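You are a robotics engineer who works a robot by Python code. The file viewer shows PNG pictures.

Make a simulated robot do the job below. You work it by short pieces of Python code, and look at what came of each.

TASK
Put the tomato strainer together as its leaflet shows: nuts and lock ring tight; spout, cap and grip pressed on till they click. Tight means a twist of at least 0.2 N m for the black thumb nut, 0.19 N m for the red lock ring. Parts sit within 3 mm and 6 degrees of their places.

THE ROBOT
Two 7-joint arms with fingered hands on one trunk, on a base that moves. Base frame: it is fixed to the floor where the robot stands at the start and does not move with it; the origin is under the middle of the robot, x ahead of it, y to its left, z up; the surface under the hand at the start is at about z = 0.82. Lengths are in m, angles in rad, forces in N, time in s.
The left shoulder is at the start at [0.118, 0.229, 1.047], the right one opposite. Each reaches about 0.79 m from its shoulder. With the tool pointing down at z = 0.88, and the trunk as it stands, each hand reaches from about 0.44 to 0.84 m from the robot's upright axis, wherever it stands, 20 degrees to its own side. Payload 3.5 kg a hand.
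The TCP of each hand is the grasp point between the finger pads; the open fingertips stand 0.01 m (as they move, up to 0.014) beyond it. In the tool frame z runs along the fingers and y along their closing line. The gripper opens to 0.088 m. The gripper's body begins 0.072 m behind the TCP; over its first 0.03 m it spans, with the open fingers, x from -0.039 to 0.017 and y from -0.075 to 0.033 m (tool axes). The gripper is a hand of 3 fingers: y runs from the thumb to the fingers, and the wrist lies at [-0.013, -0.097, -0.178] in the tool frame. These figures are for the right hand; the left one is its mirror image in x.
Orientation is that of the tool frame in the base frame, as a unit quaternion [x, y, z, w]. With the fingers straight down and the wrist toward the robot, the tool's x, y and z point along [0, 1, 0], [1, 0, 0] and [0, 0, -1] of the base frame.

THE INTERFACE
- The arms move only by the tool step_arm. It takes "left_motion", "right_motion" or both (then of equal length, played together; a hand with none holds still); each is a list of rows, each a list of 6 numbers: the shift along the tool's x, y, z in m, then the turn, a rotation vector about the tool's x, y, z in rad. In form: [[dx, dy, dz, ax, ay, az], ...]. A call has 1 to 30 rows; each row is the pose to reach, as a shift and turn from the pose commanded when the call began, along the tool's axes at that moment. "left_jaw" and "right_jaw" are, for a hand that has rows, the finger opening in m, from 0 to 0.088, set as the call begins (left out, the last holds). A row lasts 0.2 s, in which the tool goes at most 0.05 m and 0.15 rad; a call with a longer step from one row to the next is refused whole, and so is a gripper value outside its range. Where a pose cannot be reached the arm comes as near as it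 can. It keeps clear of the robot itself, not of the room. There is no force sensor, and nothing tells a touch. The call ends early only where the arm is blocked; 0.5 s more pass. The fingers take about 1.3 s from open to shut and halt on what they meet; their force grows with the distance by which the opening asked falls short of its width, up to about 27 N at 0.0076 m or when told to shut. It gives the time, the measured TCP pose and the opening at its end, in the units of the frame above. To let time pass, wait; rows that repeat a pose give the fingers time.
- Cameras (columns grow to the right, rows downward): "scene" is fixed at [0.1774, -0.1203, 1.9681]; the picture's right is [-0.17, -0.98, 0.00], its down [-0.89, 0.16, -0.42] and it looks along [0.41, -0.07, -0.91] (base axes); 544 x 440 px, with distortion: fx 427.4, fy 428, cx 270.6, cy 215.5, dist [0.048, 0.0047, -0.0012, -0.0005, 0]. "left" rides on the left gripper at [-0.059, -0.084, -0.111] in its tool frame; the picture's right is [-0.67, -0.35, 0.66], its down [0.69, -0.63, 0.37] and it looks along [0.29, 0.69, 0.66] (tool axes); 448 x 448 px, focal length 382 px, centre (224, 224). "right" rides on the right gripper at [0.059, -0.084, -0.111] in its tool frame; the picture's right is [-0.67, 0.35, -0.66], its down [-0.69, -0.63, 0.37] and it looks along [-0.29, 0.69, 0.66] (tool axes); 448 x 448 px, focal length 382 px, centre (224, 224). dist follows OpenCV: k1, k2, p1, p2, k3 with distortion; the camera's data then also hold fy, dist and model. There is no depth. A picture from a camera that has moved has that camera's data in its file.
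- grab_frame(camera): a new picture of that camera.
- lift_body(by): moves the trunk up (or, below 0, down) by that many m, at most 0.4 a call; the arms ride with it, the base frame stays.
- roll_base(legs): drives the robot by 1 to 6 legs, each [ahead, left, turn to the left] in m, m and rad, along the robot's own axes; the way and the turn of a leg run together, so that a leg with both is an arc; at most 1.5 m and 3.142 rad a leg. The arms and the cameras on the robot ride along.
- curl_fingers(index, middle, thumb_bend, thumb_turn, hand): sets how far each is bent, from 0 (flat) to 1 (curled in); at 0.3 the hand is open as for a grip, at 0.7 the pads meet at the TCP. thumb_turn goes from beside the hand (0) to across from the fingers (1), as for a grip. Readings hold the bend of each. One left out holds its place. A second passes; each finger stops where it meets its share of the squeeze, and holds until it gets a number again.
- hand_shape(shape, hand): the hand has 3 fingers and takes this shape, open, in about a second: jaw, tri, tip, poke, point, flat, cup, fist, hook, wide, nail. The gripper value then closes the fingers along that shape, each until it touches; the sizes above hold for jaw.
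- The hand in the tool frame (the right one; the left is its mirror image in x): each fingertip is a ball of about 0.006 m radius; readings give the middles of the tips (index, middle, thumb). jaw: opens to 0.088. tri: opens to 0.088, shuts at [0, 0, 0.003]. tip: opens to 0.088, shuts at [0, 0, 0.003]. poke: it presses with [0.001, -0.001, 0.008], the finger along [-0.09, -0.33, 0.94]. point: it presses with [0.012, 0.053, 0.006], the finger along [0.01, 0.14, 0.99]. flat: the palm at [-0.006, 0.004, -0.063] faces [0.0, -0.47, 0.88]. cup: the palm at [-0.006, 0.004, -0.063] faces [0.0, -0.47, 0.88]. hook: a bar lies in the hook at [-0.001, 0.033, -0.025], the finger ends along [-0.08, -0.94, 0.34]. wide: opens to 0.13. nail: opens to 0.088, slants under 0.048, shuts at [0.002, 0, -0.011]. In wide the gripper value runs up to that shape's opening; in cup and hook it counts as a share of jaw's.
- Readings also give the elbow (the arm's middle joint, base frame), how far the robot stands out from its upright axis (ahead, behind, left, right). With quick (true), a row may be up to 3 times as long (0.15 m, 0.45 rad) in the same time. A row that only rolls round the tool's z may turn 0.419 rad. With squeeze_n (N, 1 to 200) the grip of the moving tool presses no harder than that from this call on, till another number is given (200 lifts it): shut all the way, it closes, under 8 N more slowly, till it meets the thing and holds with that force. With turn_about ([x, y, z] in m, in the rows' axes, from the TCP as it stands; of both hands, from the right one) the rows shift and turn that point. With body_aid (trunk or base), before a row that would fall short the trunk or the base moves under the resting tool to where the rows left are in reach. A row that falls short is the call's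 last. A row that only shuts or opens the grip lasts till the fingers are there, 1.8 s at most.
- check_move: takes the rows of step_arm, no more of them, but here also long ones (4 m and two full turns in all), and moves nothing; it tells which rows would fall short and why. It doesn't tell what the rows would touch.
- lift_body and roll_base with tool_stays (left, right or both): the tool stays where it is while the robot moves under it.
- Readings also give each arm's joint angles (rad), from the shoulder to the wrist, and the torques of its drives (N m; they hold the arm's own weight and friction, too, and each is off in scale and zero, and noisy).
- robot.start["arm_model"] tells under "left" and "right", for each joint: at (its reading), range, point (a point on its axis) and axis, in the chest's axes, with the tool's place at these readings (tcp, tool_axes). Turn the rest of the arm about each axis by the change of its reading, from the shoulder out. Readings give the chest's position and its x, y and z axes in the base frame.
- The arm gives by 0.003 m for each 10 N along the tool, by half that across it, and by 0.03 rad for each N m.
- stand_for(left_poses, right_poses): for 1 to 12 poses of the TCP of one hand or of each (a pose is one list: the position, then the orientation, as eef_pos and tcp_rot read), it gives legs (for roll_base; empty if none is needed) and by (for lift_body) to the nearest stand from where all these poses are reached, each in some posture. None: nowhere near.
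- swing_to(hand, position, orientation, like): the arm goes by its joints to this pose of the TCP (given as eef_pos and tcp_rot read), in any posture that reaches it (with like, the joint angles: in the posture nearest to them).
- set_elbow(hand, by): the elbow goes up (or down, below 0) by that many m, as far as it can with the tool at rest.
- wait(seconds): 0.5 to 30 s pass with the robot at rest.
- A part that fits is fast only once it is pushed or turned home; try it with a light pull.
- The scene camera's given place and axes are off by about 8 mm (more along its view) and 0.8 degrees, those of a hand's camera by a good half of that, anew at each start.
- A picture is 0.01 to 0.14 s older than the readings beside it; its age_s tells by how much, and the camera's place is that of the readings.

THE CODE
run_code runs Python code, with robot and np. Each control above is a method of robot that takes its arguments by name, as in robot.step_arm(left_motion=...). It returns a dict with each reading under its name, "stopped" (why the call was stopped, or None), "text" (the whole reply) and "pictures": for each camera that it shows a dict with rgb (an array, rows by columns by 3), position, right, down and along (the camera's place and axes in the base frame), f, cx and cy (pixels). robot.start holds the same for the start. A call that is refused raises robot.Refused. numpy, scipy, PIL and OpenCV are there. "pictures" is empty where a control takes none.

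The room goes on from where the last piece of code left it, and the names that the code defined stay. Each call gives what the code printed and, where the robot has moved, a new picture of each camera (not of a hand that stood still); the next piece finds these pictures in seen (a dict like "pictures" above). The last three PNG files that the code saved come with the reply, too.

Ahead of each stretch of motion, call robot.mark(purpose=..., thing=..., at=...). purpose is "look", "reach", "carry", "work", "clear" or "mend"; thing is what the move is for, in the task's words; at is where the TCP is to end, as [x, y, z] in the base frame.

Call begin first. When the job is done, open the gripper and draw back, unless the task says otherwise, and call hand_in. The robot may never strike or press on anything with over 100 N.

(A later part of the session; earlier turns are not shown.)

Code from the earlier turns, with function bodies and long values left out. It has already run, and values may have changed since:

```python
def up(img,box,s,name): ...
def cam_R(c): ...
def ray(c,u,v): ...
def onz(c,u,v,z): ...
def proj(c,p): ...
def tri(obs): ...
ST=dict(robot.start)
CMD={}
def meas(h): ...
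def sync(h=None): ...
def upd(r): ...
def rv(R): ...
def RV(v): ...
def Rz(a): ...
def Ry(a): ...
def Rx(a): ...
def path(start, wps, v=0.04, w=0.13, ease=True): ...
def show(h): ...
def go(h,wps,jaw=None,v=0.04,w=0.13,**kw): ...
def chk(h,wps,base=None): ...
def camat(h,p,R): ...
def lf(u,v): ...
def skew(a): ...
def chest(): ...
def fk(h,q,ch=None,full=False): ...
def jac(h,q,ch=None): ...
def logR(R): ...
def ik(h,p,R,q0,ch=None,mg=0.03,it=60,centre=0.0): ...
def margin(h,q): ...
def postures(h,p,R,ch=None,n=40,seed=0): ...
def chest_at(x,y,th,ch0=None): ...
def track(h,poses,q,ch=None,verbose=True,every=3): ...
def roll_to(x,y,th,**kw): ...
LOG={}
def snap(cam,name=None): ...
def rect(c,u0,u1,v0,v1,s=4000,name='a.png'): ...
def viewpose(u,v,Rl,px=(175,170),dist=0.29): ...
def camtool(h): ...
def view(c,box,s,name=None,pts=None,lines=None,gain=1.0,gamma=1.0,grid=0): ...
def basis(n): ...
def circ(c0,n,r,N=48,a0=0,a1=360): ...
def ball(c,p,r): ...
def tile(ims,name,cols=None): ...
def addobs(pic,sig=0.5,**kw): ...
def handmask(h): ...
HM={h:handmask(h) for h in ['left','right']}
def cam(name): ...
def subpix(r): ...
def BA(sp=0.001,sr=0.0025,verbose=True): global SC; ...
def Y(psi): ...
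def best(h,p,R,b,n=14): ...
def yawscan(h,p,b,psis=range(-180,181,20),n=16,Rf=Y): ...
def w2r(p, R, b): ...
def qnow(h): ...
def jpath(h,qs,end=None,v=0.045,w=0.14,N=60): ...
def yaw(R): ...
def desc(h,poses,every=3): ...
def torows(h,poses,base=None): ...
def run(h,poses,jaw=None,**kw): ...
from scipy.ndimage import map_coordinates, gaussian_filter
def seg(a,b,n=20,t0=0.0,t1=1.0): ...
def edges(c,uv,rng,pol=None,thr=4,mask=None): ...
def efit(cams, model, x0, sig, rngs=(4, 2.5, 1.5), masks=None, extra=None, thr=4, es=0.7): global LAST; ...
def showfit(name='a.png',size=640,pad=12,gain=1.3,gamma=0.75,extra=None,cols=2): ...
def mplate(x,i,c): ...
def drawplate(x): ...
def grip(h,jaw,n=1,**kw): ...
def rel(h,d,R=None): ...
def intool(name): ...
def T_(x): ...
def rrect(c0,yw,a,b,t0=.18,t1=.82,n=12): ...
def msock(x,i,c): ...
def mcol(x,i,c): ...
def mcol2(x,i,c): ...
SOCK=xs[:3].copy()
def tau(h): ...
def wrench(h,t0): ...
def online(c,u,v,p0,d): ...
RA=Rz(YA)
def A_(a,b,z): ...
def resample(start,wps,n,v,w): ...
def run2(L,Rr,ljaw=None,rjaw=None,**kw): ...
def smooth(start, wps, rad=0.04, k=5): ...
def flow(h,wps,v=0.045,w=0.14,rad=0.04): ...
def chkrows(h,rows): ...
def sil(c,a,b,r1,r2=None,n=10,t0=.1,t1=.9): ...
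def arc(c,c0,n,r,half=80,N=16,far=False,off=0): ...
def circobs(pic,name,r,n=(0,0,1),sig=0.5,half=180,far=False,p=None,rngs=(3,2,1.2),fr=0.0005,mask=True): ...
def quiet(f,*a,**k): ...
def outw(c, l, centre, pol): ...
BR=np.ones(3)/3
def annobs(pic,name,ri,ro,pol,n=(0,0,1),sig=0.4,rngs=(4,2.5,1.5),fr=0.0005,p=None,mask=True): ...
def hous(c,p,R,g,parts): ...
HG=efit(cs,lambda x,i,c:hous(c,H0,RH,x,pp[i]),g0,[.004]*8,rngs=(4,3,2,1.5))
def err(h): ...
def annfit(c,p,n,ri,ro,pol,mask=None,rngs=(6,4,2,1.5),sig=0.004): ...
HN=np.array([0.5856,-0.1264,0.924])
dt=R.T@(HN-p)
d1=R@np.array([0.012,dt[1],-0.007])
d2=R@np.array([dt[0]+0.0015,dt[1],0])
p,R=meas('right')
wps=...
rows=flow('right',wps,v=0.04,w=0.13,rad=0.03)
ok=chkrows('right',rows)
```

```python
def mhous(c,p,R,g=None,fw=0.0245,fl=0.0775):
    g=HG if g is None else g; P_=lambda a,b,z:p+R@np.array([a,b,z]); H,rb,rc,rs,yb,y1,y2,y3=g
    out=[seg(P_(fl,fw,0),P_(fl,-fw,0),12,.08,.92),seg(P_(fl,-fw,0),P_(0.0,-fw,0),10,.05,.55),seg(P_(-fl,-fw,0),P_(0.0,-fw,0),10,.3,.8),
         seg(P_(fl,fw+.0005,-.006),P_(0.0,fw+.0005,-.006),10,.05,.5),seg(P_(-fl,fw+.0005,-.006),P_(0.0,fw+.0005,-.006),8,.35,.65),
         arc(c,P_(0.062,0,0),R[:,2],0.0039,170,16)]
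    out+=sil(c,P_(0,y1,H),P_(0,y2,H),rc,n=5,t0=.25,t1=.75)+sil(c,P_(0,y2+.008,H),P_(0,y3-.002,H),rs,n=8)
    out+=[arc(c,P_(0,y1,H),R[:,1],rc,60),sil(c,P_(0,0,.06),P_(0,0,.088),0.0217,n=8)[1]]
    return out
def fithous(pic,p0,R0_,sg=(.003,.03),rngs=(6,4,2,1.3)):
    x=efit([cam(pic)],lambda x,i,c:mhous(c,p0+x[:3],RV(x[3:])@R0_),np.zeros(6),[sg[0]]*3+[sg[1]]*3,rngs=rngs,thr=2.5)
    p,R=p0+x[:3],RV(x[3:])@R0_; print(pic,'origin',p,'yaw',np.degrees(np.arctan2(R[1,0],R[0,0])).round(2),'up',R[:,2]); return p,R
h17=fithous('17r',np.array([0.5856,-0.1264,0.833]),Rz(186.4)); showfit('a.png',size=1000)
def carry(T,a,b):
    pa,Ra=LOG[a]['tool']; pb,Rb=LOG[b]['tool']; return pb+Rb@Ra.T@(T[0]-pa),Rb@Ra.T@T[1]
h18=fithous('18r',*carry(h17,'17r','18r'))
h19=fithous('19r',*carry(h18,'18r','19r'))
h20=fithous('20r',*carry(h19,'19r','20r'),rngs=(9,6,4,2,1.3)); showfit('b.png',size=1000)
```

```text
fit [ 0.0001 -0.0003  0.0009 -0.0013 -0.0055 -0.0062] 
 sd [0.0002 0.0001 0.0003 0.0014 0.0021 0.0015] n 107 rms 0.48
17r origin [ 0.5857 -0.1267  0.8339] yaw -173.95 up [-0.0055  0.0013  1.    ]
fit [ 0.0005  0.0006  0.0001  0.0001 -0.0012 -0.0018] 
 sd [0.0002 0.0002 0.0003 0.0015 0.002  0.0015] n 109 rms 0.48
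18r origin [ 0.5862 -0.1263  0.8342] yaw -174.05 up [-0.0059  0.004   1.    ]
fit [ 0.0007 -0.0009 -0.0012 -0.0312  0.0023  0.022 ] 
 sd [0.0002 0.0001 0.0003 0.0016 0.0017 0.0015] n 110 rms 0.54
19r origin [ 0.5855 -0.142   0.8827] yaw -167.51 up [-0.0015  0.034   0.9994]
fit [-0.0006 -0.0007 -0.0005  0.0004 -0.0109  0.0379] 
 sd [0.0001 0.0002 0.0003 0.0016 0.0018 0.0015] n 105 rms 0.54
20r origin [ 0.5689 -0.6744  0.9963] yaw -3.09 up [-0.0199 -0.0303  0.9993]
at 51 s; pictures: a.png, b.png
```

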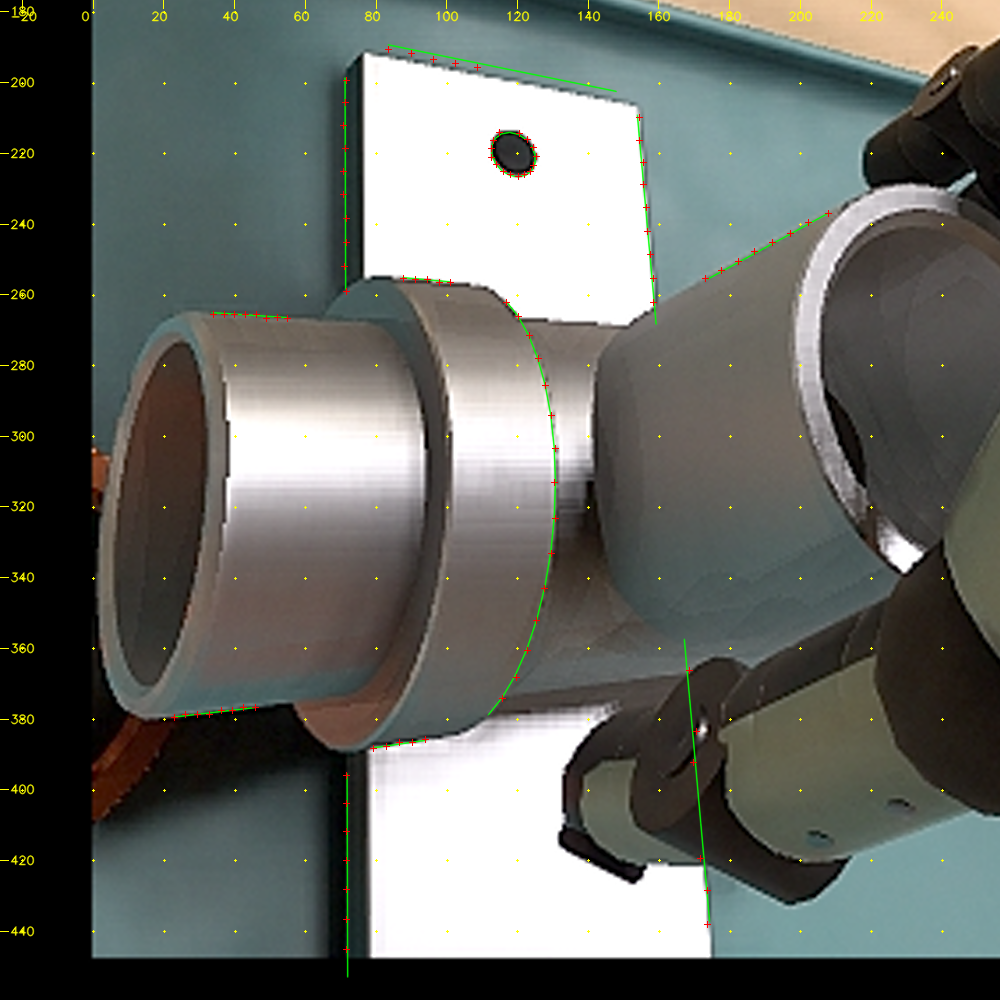

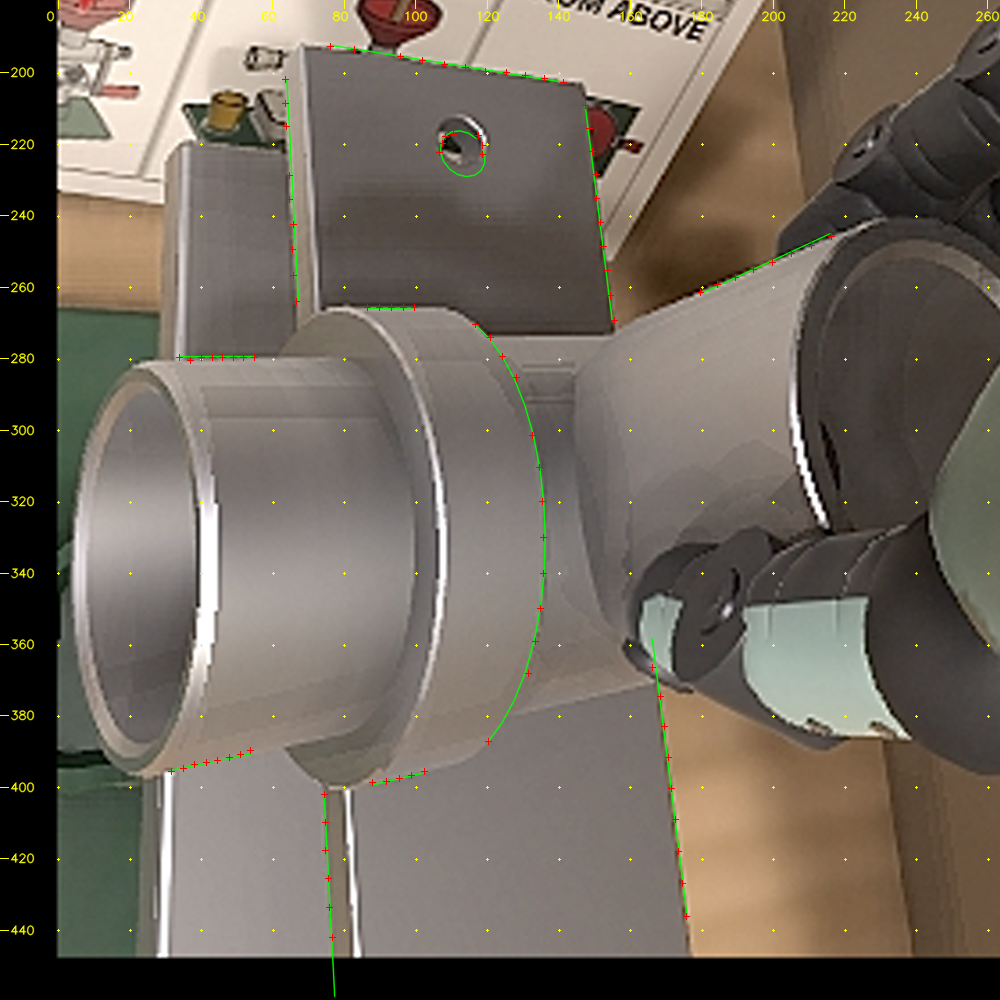

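```python
mhous.__defaults__=(None,0.0245,0.0752)
h17=fithous('17r',*h17); h20=fithous('20r',*h20); showfit('a.png',size=900)
def mcolw(c,p,R,parts,sx=0.062,l=0.0775,sh=0.024):
    P_=lambda a,b,z:p+R@np.array([a,b,z]); w=0.025; out=[]
    if parts=='14r':
        out=[seg(P_(-l,-w,0),P_(-l,w,0),12,.3,.9),seg(P_(-l,w,0),P_(l,w,0),16,.03,.42),seg(P_(-l,-w,-.008),P_(l,-w,-.008),16,.05,.42),seg(P_(l,-w,0),P_(l,w,0),6,.15,.5)]
        for s in (-1,1): out+=sil(c,P_(s*sx,0,0),P_(s*sx,0,sh),0.003,n=6,t0=.15,t1=.85)+[arc(c,P_(s*sx,0,0),R[:,2],0.003,60,6),arc(c,P_(s*sx,0,sh),R[:,2],0.0027,60,6,far=True)]
    else:
        out=[seg(P_(l,w,0),P_(l,-w,0),8,.07,.33),seg(P_(l,w,-.008),P_(-l,w,-.008),8,.04,.25),seg(P_(l,w,-.008),P_(-l,w,-.008),8,.64,.76)]
    return out
x14=efit([cam('14r')],lambda x,i,c:mcolw(c,x[:3],RV(x[3:6])@RA,'14r',*x[6:]),np.r_[SOCK[:2],0.9495,0,0,0,0.062,0.0775,0.024],[.004,.004,.003,.015,.015,.015,.0003,.001,.001],rngs=(8,5,3,1.5),thr=3); showfit('b.png',size=1000)
x20=efit([cam('20r')],lambda x,i,c:mcolw(c,x[:3],RV(x[3:6])@RA,'20r',*x14[6:]),x14[:6],[.003,.003,.0003,.003,.003,.01],rngs=(5,3,1.5),thr=3); showfit('c.png',size=900)
```

```text
fit [-0.     -0.0001  0.0001 -0.0003  0.0005  0.0012] 
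 sd [0.0001 0.0001 0.0003 0.0014 0.0016 0.0013] n 114 rms 0.38
17r origin [ 0.5857 -0.1268  0.834 ] yaw -173.89 up [-0.005   0.0017  1.    ]
fit [ 0.0013  0.0001  0.0002 -0.0017 -0.0213  0.0126] 
 sd [0.0001 0.0002 0.0003 0.0015 0.0016 0.0014] n 114 rms 0.44
20r origin [ 0.5703 -0.6743  0.9966] yaw -2.36 up [-0.0408 -0.0289  0.9987]
fit [ 0.5726 -0.6694  0.9492 -0.0137 -0.0073 -0.0055  0.0624  0.0779  0.0233] 
 sd [0.0003 0.0003 0.0004 0.0061 0.004  0.0031 0.0003 0.0003 0.0003] n 85 rms 0.55
fit [ 0.5713 -0.6713  0.9492 -0.0137 -0.007   0.0046] 
 sd [0.0003 0.0002 0.0003 0.003  0.003  0.0026] n 27 rms 0.41
at 51 s; pictures: a.png, b.png, c.png
```

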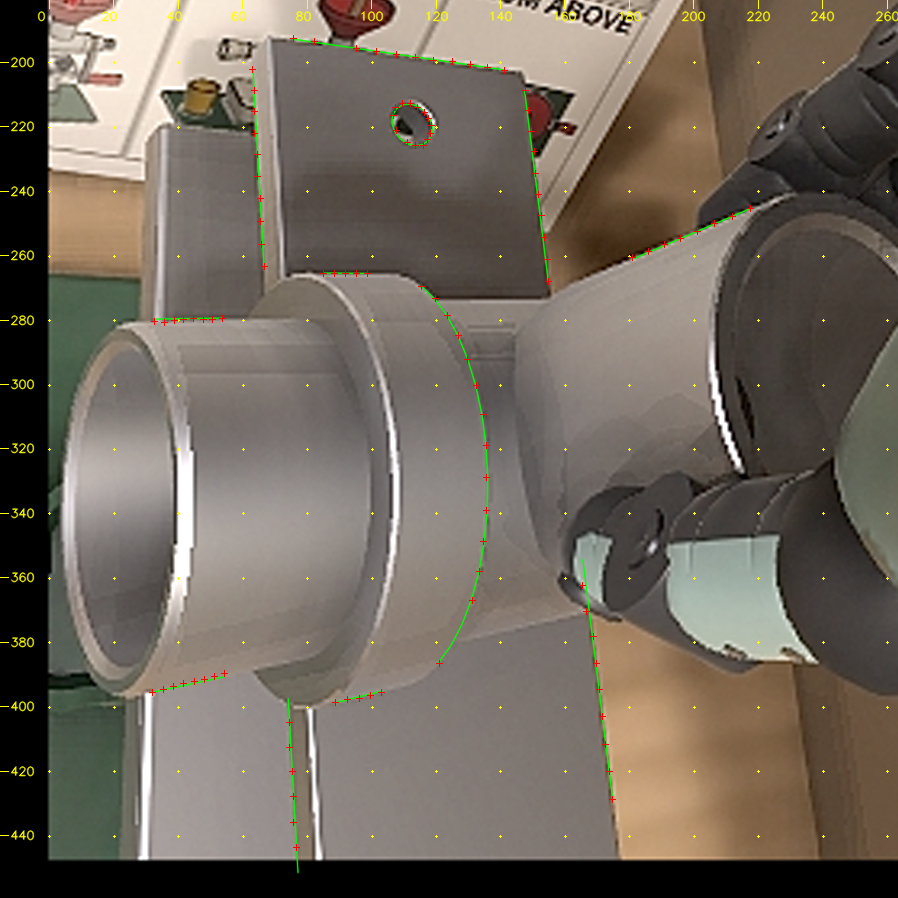

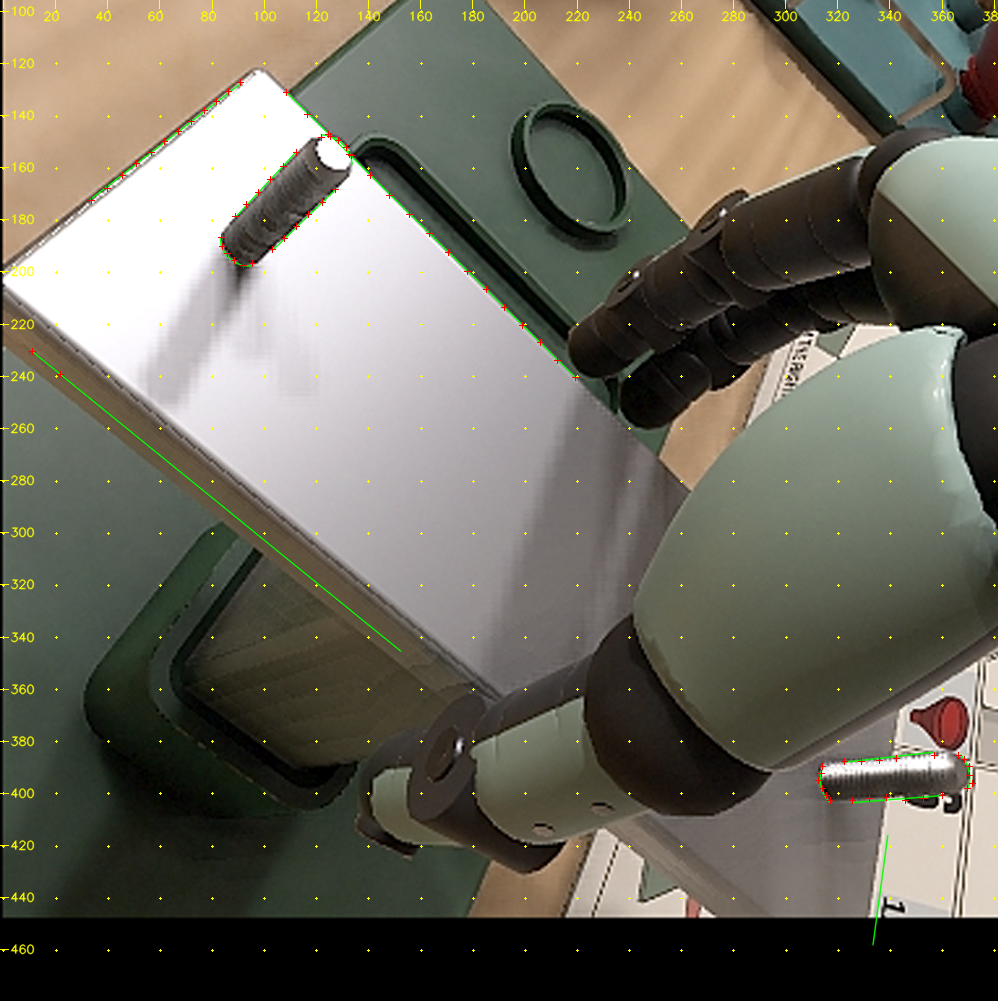

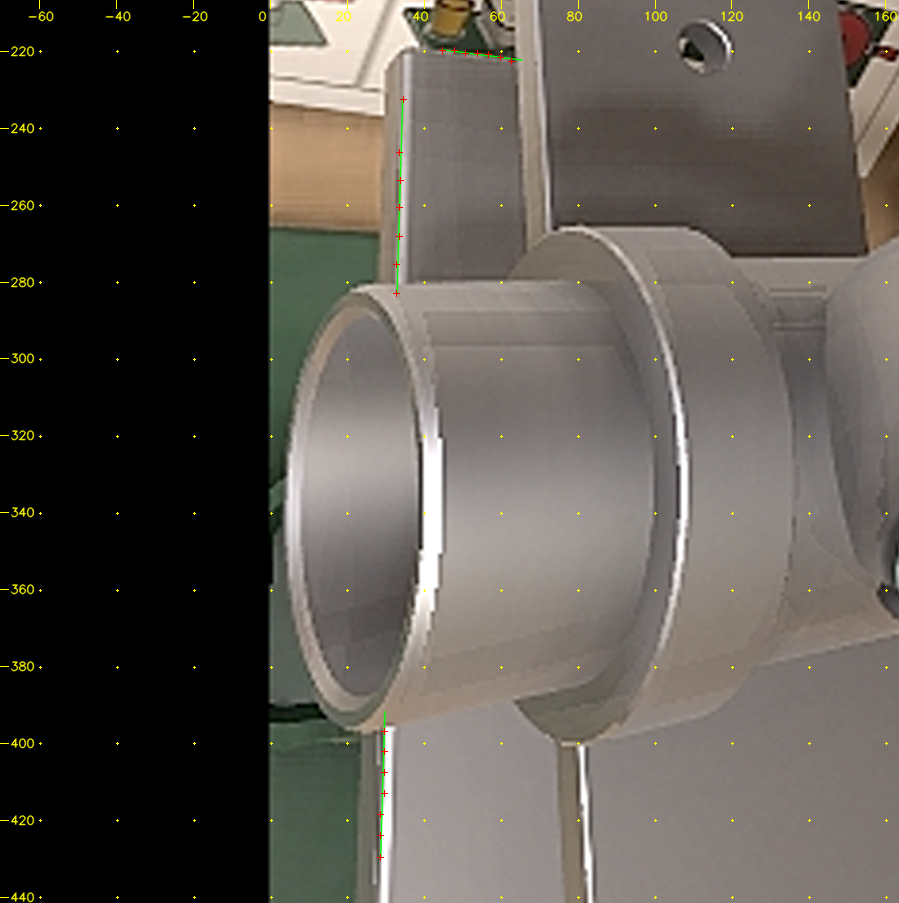

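```python
_edges0=edges
def edges(c,uv,rng,pol=None,thr=4,mask=None):
    if not isinstance(pol,str): return _edges0(c,uv,rng,pol,thr,mask)
    img=gaussian_filter(c['rgb'].astype(float).mean(2),0.8)*(1 if pol=='ridge' else -1); t=np.gradient(uv,axis=0); t/=np.linalg.norm(t,axis=1)[:,None]+1e-12; n=np.c_[t[:,1],-t[:,0]]
    s=np.arange(-rng-2,rng+2.01,0.125); G=0
    for o in (-1,0,1):
        Q=uv[:,None,:]+s[None,:,None]*n[:,None,:]+o*t[:,None,:]; G=G+map_coordinates(img,[Q[...,1],Q[...,0]],order=3,mode='nearest')/3
    Sg=G[:,16:-16]-(G[:,:-32]+G[:,32:])/2; s=s[16:-16]; k=np.argmax(Sg,1); st=Sg[np.arange(len(k)),k]; H,W=img.shape
    ok=(st>thr)&(k>0)&(k<len(s)-1)&(uv[:,0]>1)&(uv[:,0]<W-2)&(uv[:,1]>1)&(uv[:,1]<H-2)
    return uv+s[k][:,None]*n,n,ok
def mpl(c,p,R):
    P_=lambda a,b,z:p+R@np.array([a,b,z]); l=0.0775; w=0.0246
    return [seg(P_(l,w,0),P_(l,-w,0),8,.07,.3),(seg(P_(l,w,-.0004),P_(-l,w,-.0004),8,.04,.25),'ridge'),(seg(P_(l,w,-.0004),P_(-l,w,-.0004),8,.66,.78),'ridge')]
x20=efit([cam('20r')],lambda x,i,c:mpl(c,x[:3],RV(x[3:6])@RA),np.r_[0.572,-0.67,0.9492,0,0,0],[.003,.003,.0003,.003,.003,.01],rngs=(5,3,1.5),thr=3); showfit('a.png',size=700)
def move_obj(h,T,Tt):
    # commanded tool pose that takes object pose T (measured) to Tt
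    pm,Rm=meas(h); D=Tt[1]@T[1].T; pn=Tt[0]+D@(pm-T[0]); pc,Rc=CMD[h]
    return pn+(pc-pm),D@Rc
Tt=(np.r_[x20[:2],0.9492+0.024+0.006+0.006],Rz(np.degrees(x20[5]))@RA)
tg=move_obj('right',h20,Tt); print(tg[0]-CMD['right'][0],np.degrees(rv(tg[1]@CMD['right'][1].T)))
robot.mark(purpose='carry',thing='housing',at=tg[0].tolist())
go('right',[tg],v=0.006,w=0.04); snap('right','21r')
h21=fithous('21r',*carry(h20,'20r','21r')); showfit('b.png',size=900)
x21=efit([cam('21r')],lambda x,i,c:mpl(c,x[:3],RV(x[3:6])@RA),np.r_[x20[:3],0,0,0],[.003,.003,.0003,.003,.003,.01],rngs=(5,3,1.5),thr=3); showfit('c.png',size=700)
```

```text
fit [ 0.5721 -0.6693  0.9492 -0.      0.0001  0.0027] 
 sd [0.0002 0.0001 0.0003 0.003  0.003  0.0022] n 30 rms 0.19
[ 0.0051  0.0068 -0.0116] [-1.5809  2.3917 -3.7673]
right t 52.7 pos [ 0.5768 -0.663   1.0585] err [-0.8547 -1.2895  0.0938] rot err [0.2732 0.1567 0.1966] gap 0.0306 
   q [2.649, 1.892, -1.888, 1.85, -2.552, 2.152, -2.731] tau [6.15, -8.36, 5.85, -1.23, -0.88, -0.74, 0.03]
fit [ 0.0012  0.001   0.0001  0.013  -0.0173  0.0015] 
 sd [0.0001 0.0002 0.0003 0.0015 0.0017 0.0016] n 112 rms 0.43
21r origin [ 0.5728 -0.665   0.9863] yaw -5.6 up [-0.0119 -0.0191  0.9997]
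fit [ 0.574  -0.6699  0.9492  0.      0.0001  0.005 ] 
 sd [0.0003 0.0002 0.0003 0.003  0.003  0.0024] n 27 rms 0.28
at 53 s; pictures: scene, right, a.png, b.png, c.png
```

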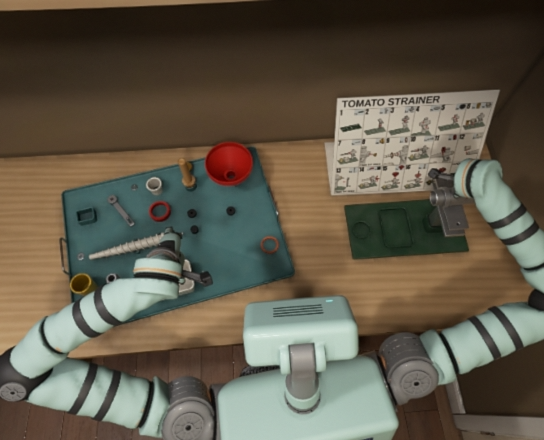

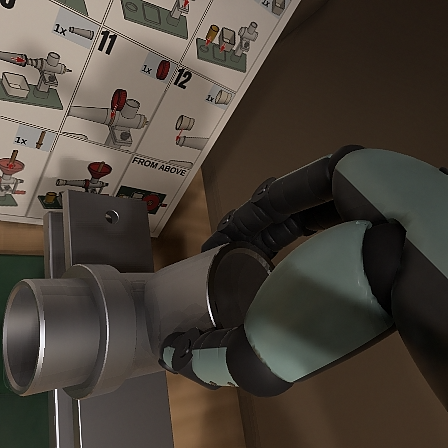

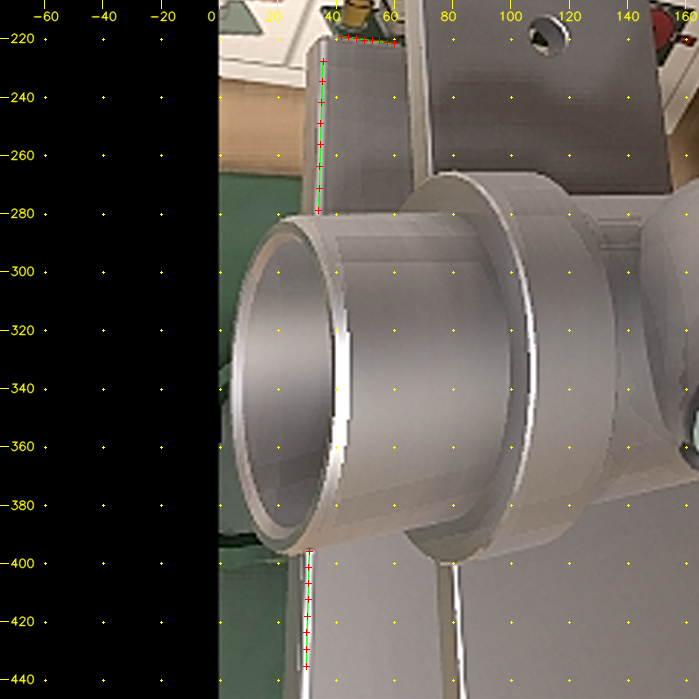

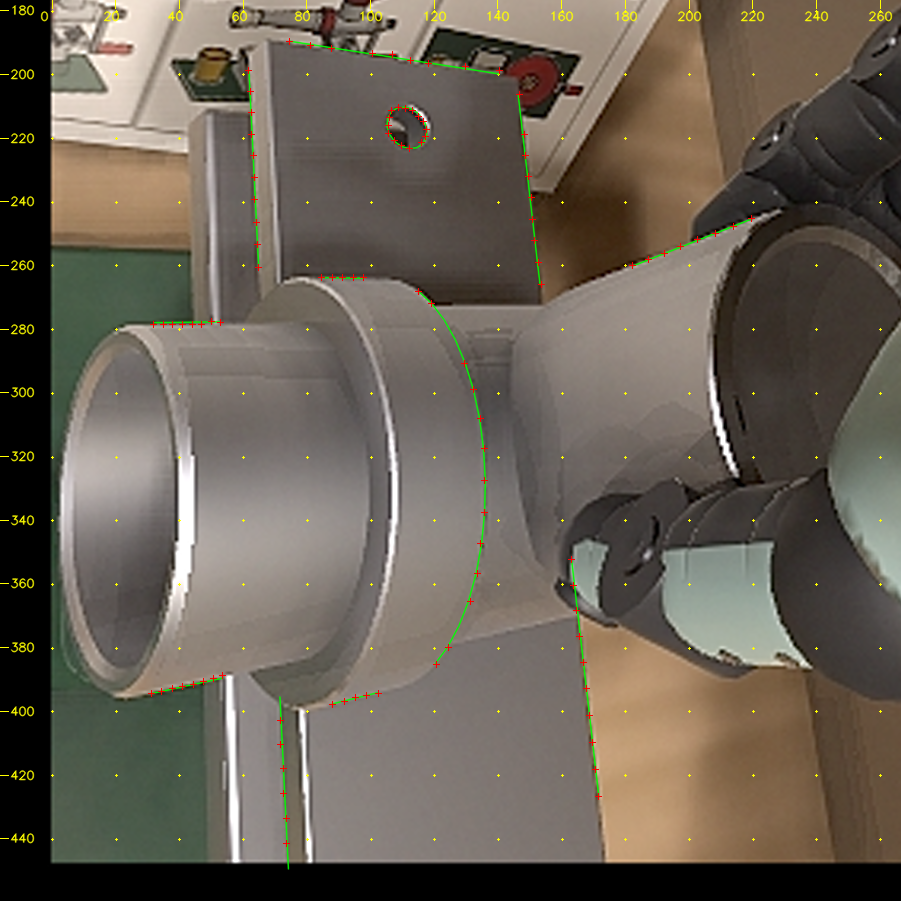

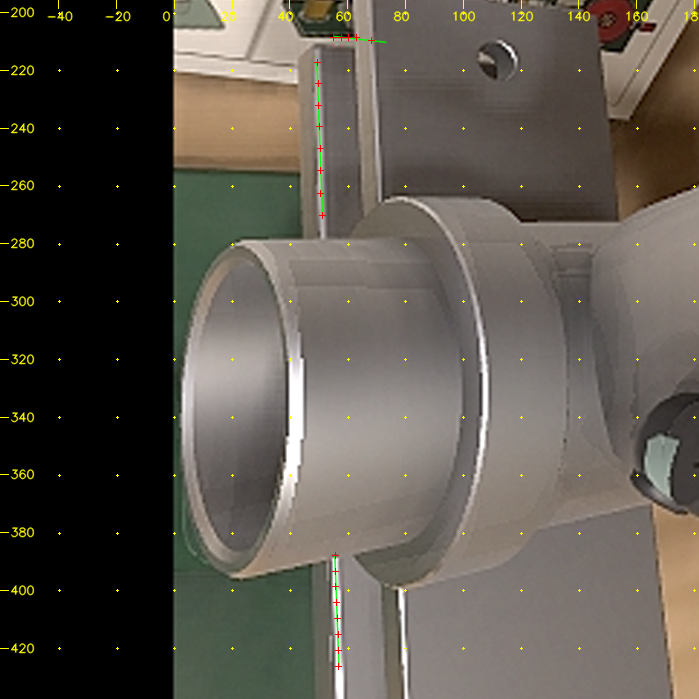

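```python
def mpl(c,p,R):
    P_=lambda a,b,z:p+R@np.array([a,b,z]); l=0.0775; w=0.0246
    return [outw(c,seg(P_(l,w,0),P_(l,-w,0),6,.04,.16),p,BR),(seg(P_(l,w,-.0004),P_(-l,w,-.0004),8,.04,.25),'ridge'),(seg(P_(l,w,-.0004),P_(-l,w,-.0004),8,.66,.78),'ridge')]
def fitpl(pic,x0):
    return efit([cam(pic)],lambda x,i,c:mpl(c,x[:3],RV(x[3:6])@RA),np.r_[x0[:2],0.9492,0,0,0],[.003,.003,.0003,.003,.003,.01],rngs=(4,2.5,1.5),thr=3)
x21=fitpl('21r',[0.572,-0.6697])
def holes(T,x):
    Rp=RV(x[3:6])@RA
    for s in (1,-1): print('hole-stud (e1,e2,z) mm',(RA.T@(T[0]+T[1]@[s*0.062,0,-0.006]-x[:3]-Rp@[s*0.062,0,0.0235])*1000).round(1))
holes(h21,x21)
Tt=(np.r_[x21[:2],0.9492+0.0235+0.006+0.003],Rz(np.degrees(x21[5])-0.1)@RA)
Rk=Rz(np.degrees(np.arctan2(Tt[1][1,0],Tt[1][0,0])-np.arctan2(h21[1][1,0],h21[1][0,0])))@h21[1]
tg=move_obj('right',h21,(Tt[0],Rk)); print(tg[0]-CMD['right'][0],np.degrees(rv(tg[1]@CMD['right'][1].T)))
go('right',[tg],v=0.004,w=0.04); snap('right','22r')
h22=fithous('22r',*carry(h21,'21r','22r')); showfit('a.png',size=900)
x22=fitpl('22r',x21); showfit('b.png',size=700); holes(h22,x22)
```

```text
fit [ 0.572  -0.6697  0.9492  0.      0.0002  0.0049] 
 sd [0.0003 0.0002 0.0003 0.003  0.003  0.0023] n 28 rms 0.23
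hole-stud (e1,e2,z) mm [0.3 5.3 8.2]
hole-stud (e1,e2,z) mm [0.3 4.5 7. ]
[-0.0008 -0.0047 -0.0046] [-0.     -0.     -0.4691]
right t 53.4 pos [ 0.5751 -0.6658  1.0549] err [-1.7797  0.6358  1.0924] rot err [0.4083 0.0804 0.0468] gap 0.0306 
   q [2.641, 1.906, -1.89, 1.852, -2.553, 2.143, -2.728] tau [5.39, -7.9, 5.82, -0.88, -0.95, -0.71, 0.07]
fit [-0.0004 -0.0001  0.0001 -0.0029  0.0056 -0.0005] 
 sd [0.0001 0.0002 0.0003 0.0015 0.0016 0.0014] n 114 rms 0.42
22r origin [ 0.5707 -0.6677  0.9828] yaw -6.25 up [-0.0078 -0.0185  0.9998]
fit [ 0.5724 -0.6676  0.9492 -0.      0.0001  0.0031] 
 sd [0.0002 0.0002 0.0003 0.003  0.003  0.0023] n 28 rms 0.26
hole-stud (e1,e2,z) mm [-1.7 -0.3  4.4]
hole-stud (e1,e2,z) mm [-1.7  0.1  3.7]
at 53 s; pictures: scene, right, a.png, b.png
```

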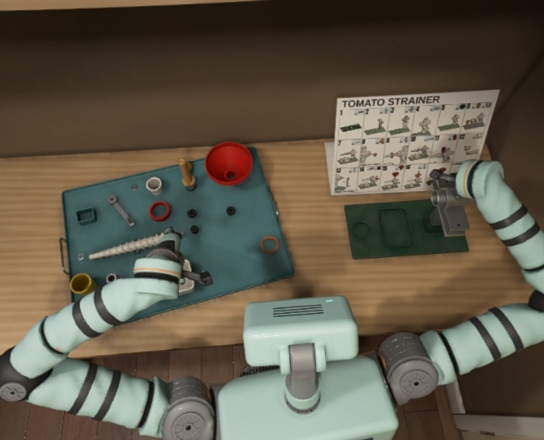

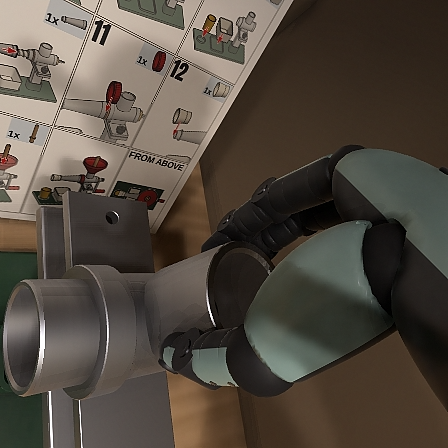

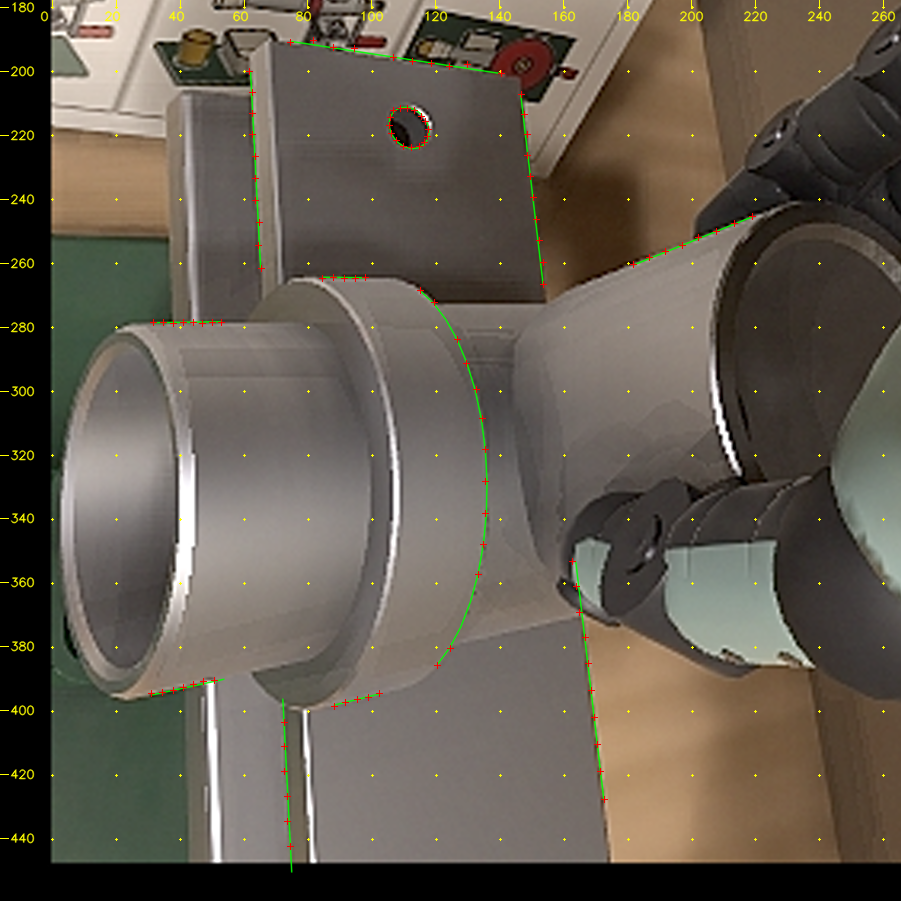

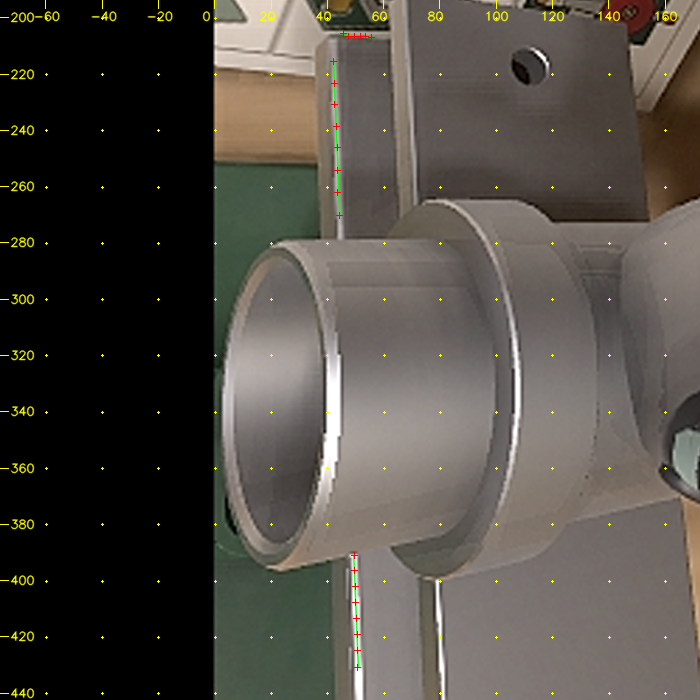

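```python
def EA(a,b,z): return RA@np.array([a,b,z],float)
t0=tau('right')
go('right',[rel('right',EA(0.0014,0.0001,-0.002)),rel('right',EA(0.0014,0.0001,-0.010))],v=0.003); snap('right','23r'); print('wrench',wrench('right',t0).round(2))
h23=fithous('23r',*carry(h22,'22r','23r')); showfit('a.png',size=900)
x23=fitpl('23r',x22); holes(h23,x23)
```

```text
right t 54.7 pos [ 0.5768 -0.6667  1.0438] err [-1.4822 -0.2111 -0.0076] rot err [0.4083 0.0804 0.0468] gap 0.0311 
   q [2.618, 1.913, -1.897, 1.869, -2.538, 2.103, -2.688] tau [5.46, -7.14, 5.85, -1.22, -0.95, -0.7, 0.06]
wrench [ 0.88  1.43 -0.14 -0.25  0.12 -0.15]
fit [-0.0001 -0.0002 -0.0001  0.0003  0.0017 -0.001 ] 
 sd [0.0001 0.0002 0.0003 0.0015 0.0016 0.0014] n 114 rms 0.37
23r origin [ 0.5723 -0.6688  0.9716] yaw -6.3 up [-0.0061 -0.0188  0.9998]
fit [ 0.5717 -0.6687  0.9492 -0.      0.0001  0.0034] 
 sd [0.0003 0.0002 0.0003 0.003  0.003  0.0022] n 26 rms 0.22
hole-stud (e1,e2,z) mm [ 0.6 -0.1 -6.9]
hole-stud (e1,e2,z) mm [ 0.6  0.4 -7.4]
at 55 s; pictures: scene, right, a.png
```

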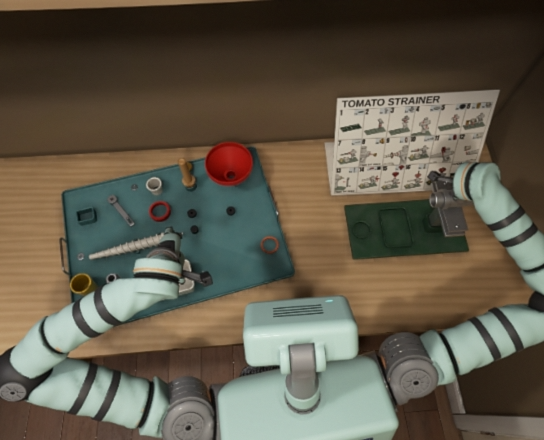

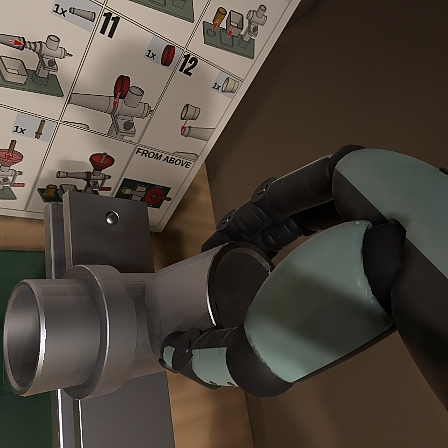

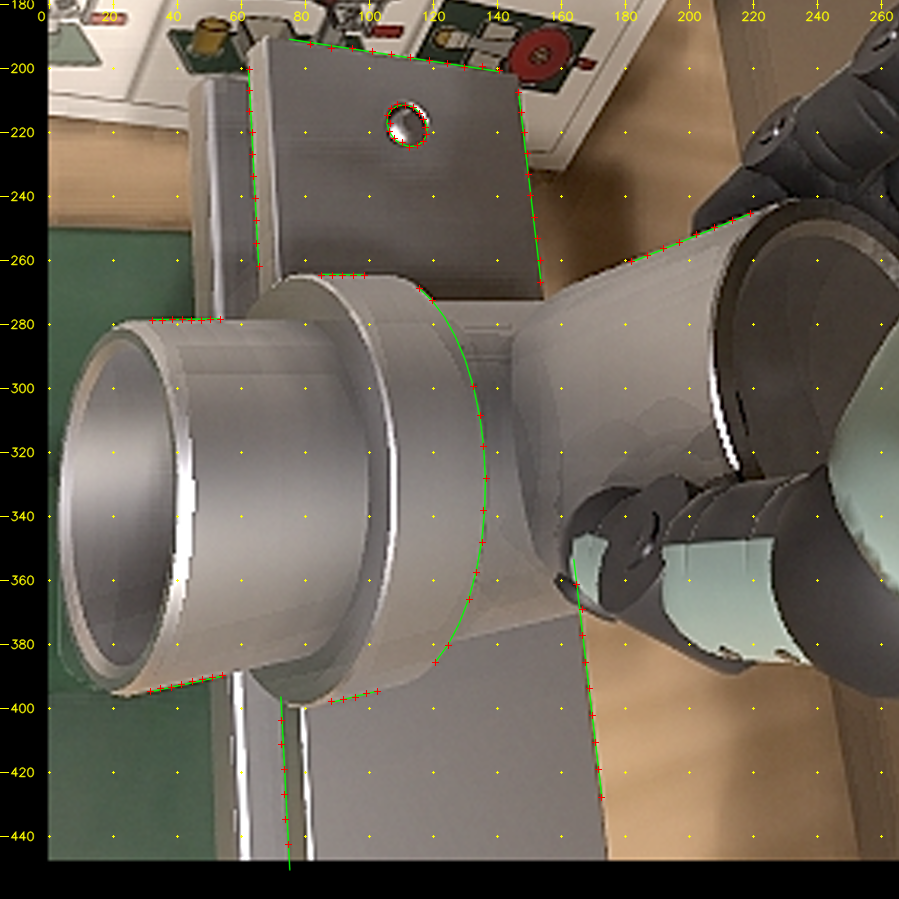

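```python
go('right',[rel('right',EA(0,0.0005,-0.018))],v=0.006); snap('right','24r'); print('wrench',wrench('right',t0).round(2))
h24=fithous('24r',*carry(h23,'23r','24r')); x24=fitpl('24r',x23); holes(h24,x24)
if h24[0][2]<0.9585:
    robot.mark(purpose='clear',thing='housing',at=(CMD['right'][0]+[0,0,0.05]).tolist())
    run('right',[rel('right',[0,0,0.001])]*2,jaw=0.065); show('right'); snap('right','25r')
    h25=fithous('25r',*h24); showfit('a.png',size=900)
```

```text
right t 56.2 pos [ 0.5769 -0.6642  1.0309] err [-1.4367  1.7918  5.0924] rot err [ 0.2365 -0.104   0.2005] gap 0.0304 
   q [2.585, 1.925, -1.906, 1.901, -2.524, 2.054, -2.63] tau [3.09, -6.68, 3.38, -0.92, 0.27, 0.17, 0.0]
wrench [ 0.29  0.94  5.98 -0.7  -0.34 -0.13]
fit [-0.0011 -0.0009  0.0013 -0.0121  0.0162  0.0011] 
 sd [0.0001 0.0002 0.0003 0.0016 0.0016 0.0015] n 114 rms 0.53
24r origin [ 0.5716 -0.6674  0.96  ] yaw -6.09 up [ 0.0069 -0.0037  1.    ]
fit [ 0.5742 -0.6685  0.9492  0.      0.0002  0.0074] 
 sd [0.0003 0.0002 0.0003 0.003  0.003  0.0023] n 23 rms 0.27
hole-stud (e1,e2,z) mm [ -2.8   0.6 -19.2]
hole-stud (e1,e2,z) mm [ -2.8   1.1 -18.3]
at 56 s; pictures: scene, right
```

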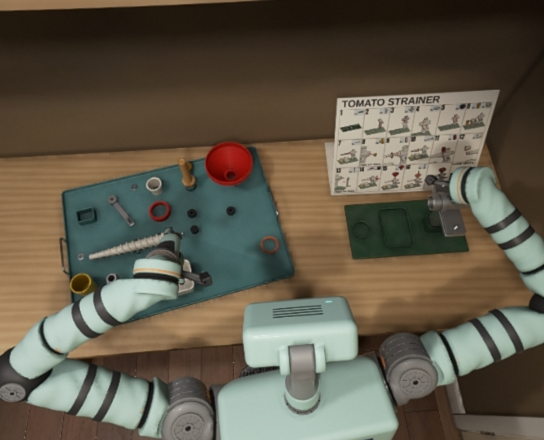

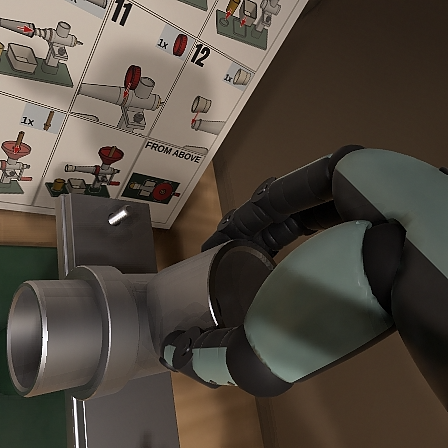

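```python
tile([view(LOG['24r'],(50,180,160,290),6,gain=1.6,gamma=0.8,grid=10),view(LOG['24r'],(40,338,150,448),6,gain=1.6,gamma=0.8,grid=10)],'a.png')
c=cam('24r'); s0=h24[0]+h24[1]@[0.062,0,0]; print(proj(c,s0),online(c,124,209.5,s0,[0,0,1]))
```

```text
[113.8394 219.2701] (array([ 0.6333, -0.674 ,  0.9723]), np.float64(0.001284129474920236))
at 56 s; pictures: a.png
```

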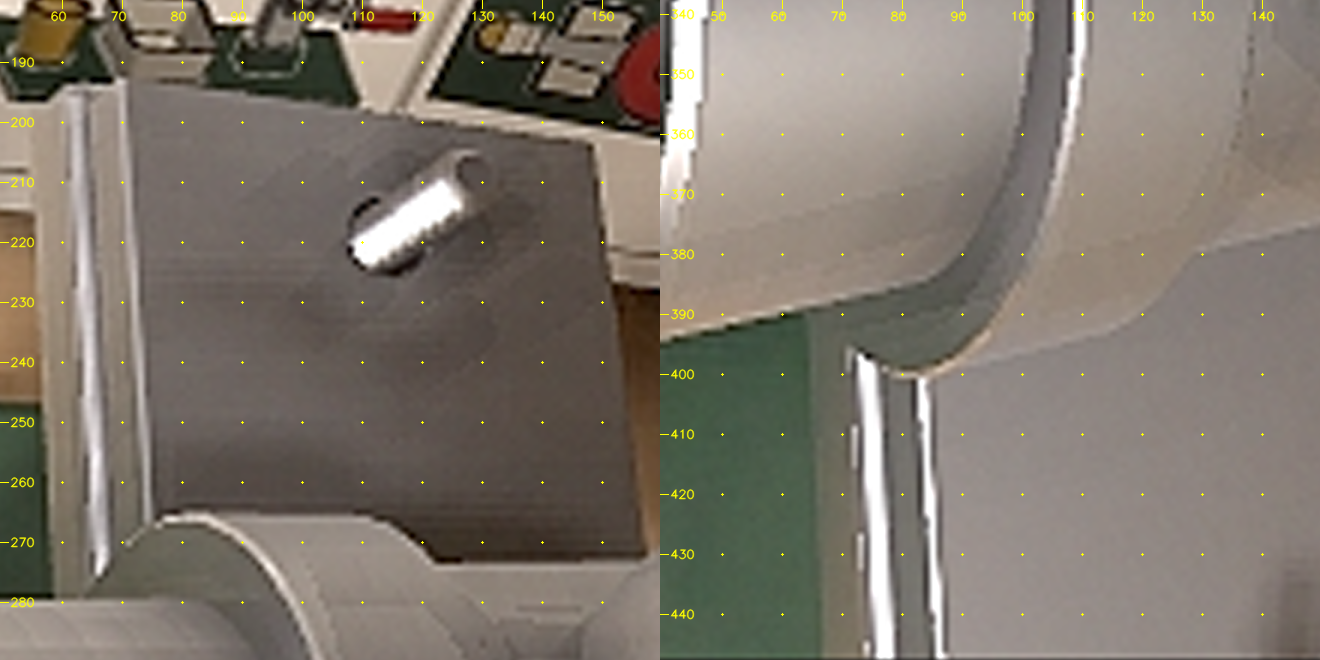

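```python
robot.mark(purpose='clear',thing='housing',at=(CMD['right'][0]+[0,0,0.06]).tolist())
run('right',[rel('right',[0,0,0.004])]*2,jaw=0.065); show('right'); snap('right','25r')
h25=fithous('25r',*h24)
def seen_in(pic,toolpic):
    c=cam(pic); p,R=LOG[toolpic]['tool']; M=R.T@cam_R(c); c['position']=R.T@(c['position']-p); c['right'],c['down'],c['along']=M.T; return c
a=seen_in('16l','16r'); b=intool('16r'); s=seen_in('16s','16r'); s6=seen_in('6s','6r')
view(LOG['16l'],(290,80,448,280),6,'a.png',grid=10,gain=1.1,pts=proj(a,LOG['16r']['tips']))
view(LOG['16r'],(200,120,448,300),5,'b.png',grid=10,gain=2,gamma=0.7,pts=proj(b,LOG['16r']['tips']));
```

```text
right t 57.0 pos [ 0.5771 -0.6643  1.031 ] err [-1.2367  1.6918  1.1924] rot err [ 0.1939 -0.0001  0.0524] gap 0.0404 
   q [2.585, 1.925, -1.904, 1.899, -2.524, 2.058, -2.635] tau [4.51, -5.99, 4.64, -0.67, -0.44, -0.38, 0.08]
fit [ 0.      0.0001 -0.      0.0008 -0.0012 -0.005 ] 
 sd [0.0001 0.0002 0.0003 0.0017 0.0016 0.0015] n 110 rms 0.52
25r origin [ 0.5716 -0.6673  0.96  ] yaw -6.37 up [ 0.0057 -0.0045  1.    ]
at 57 s; pictures: scene, right, a.png, b.png
```

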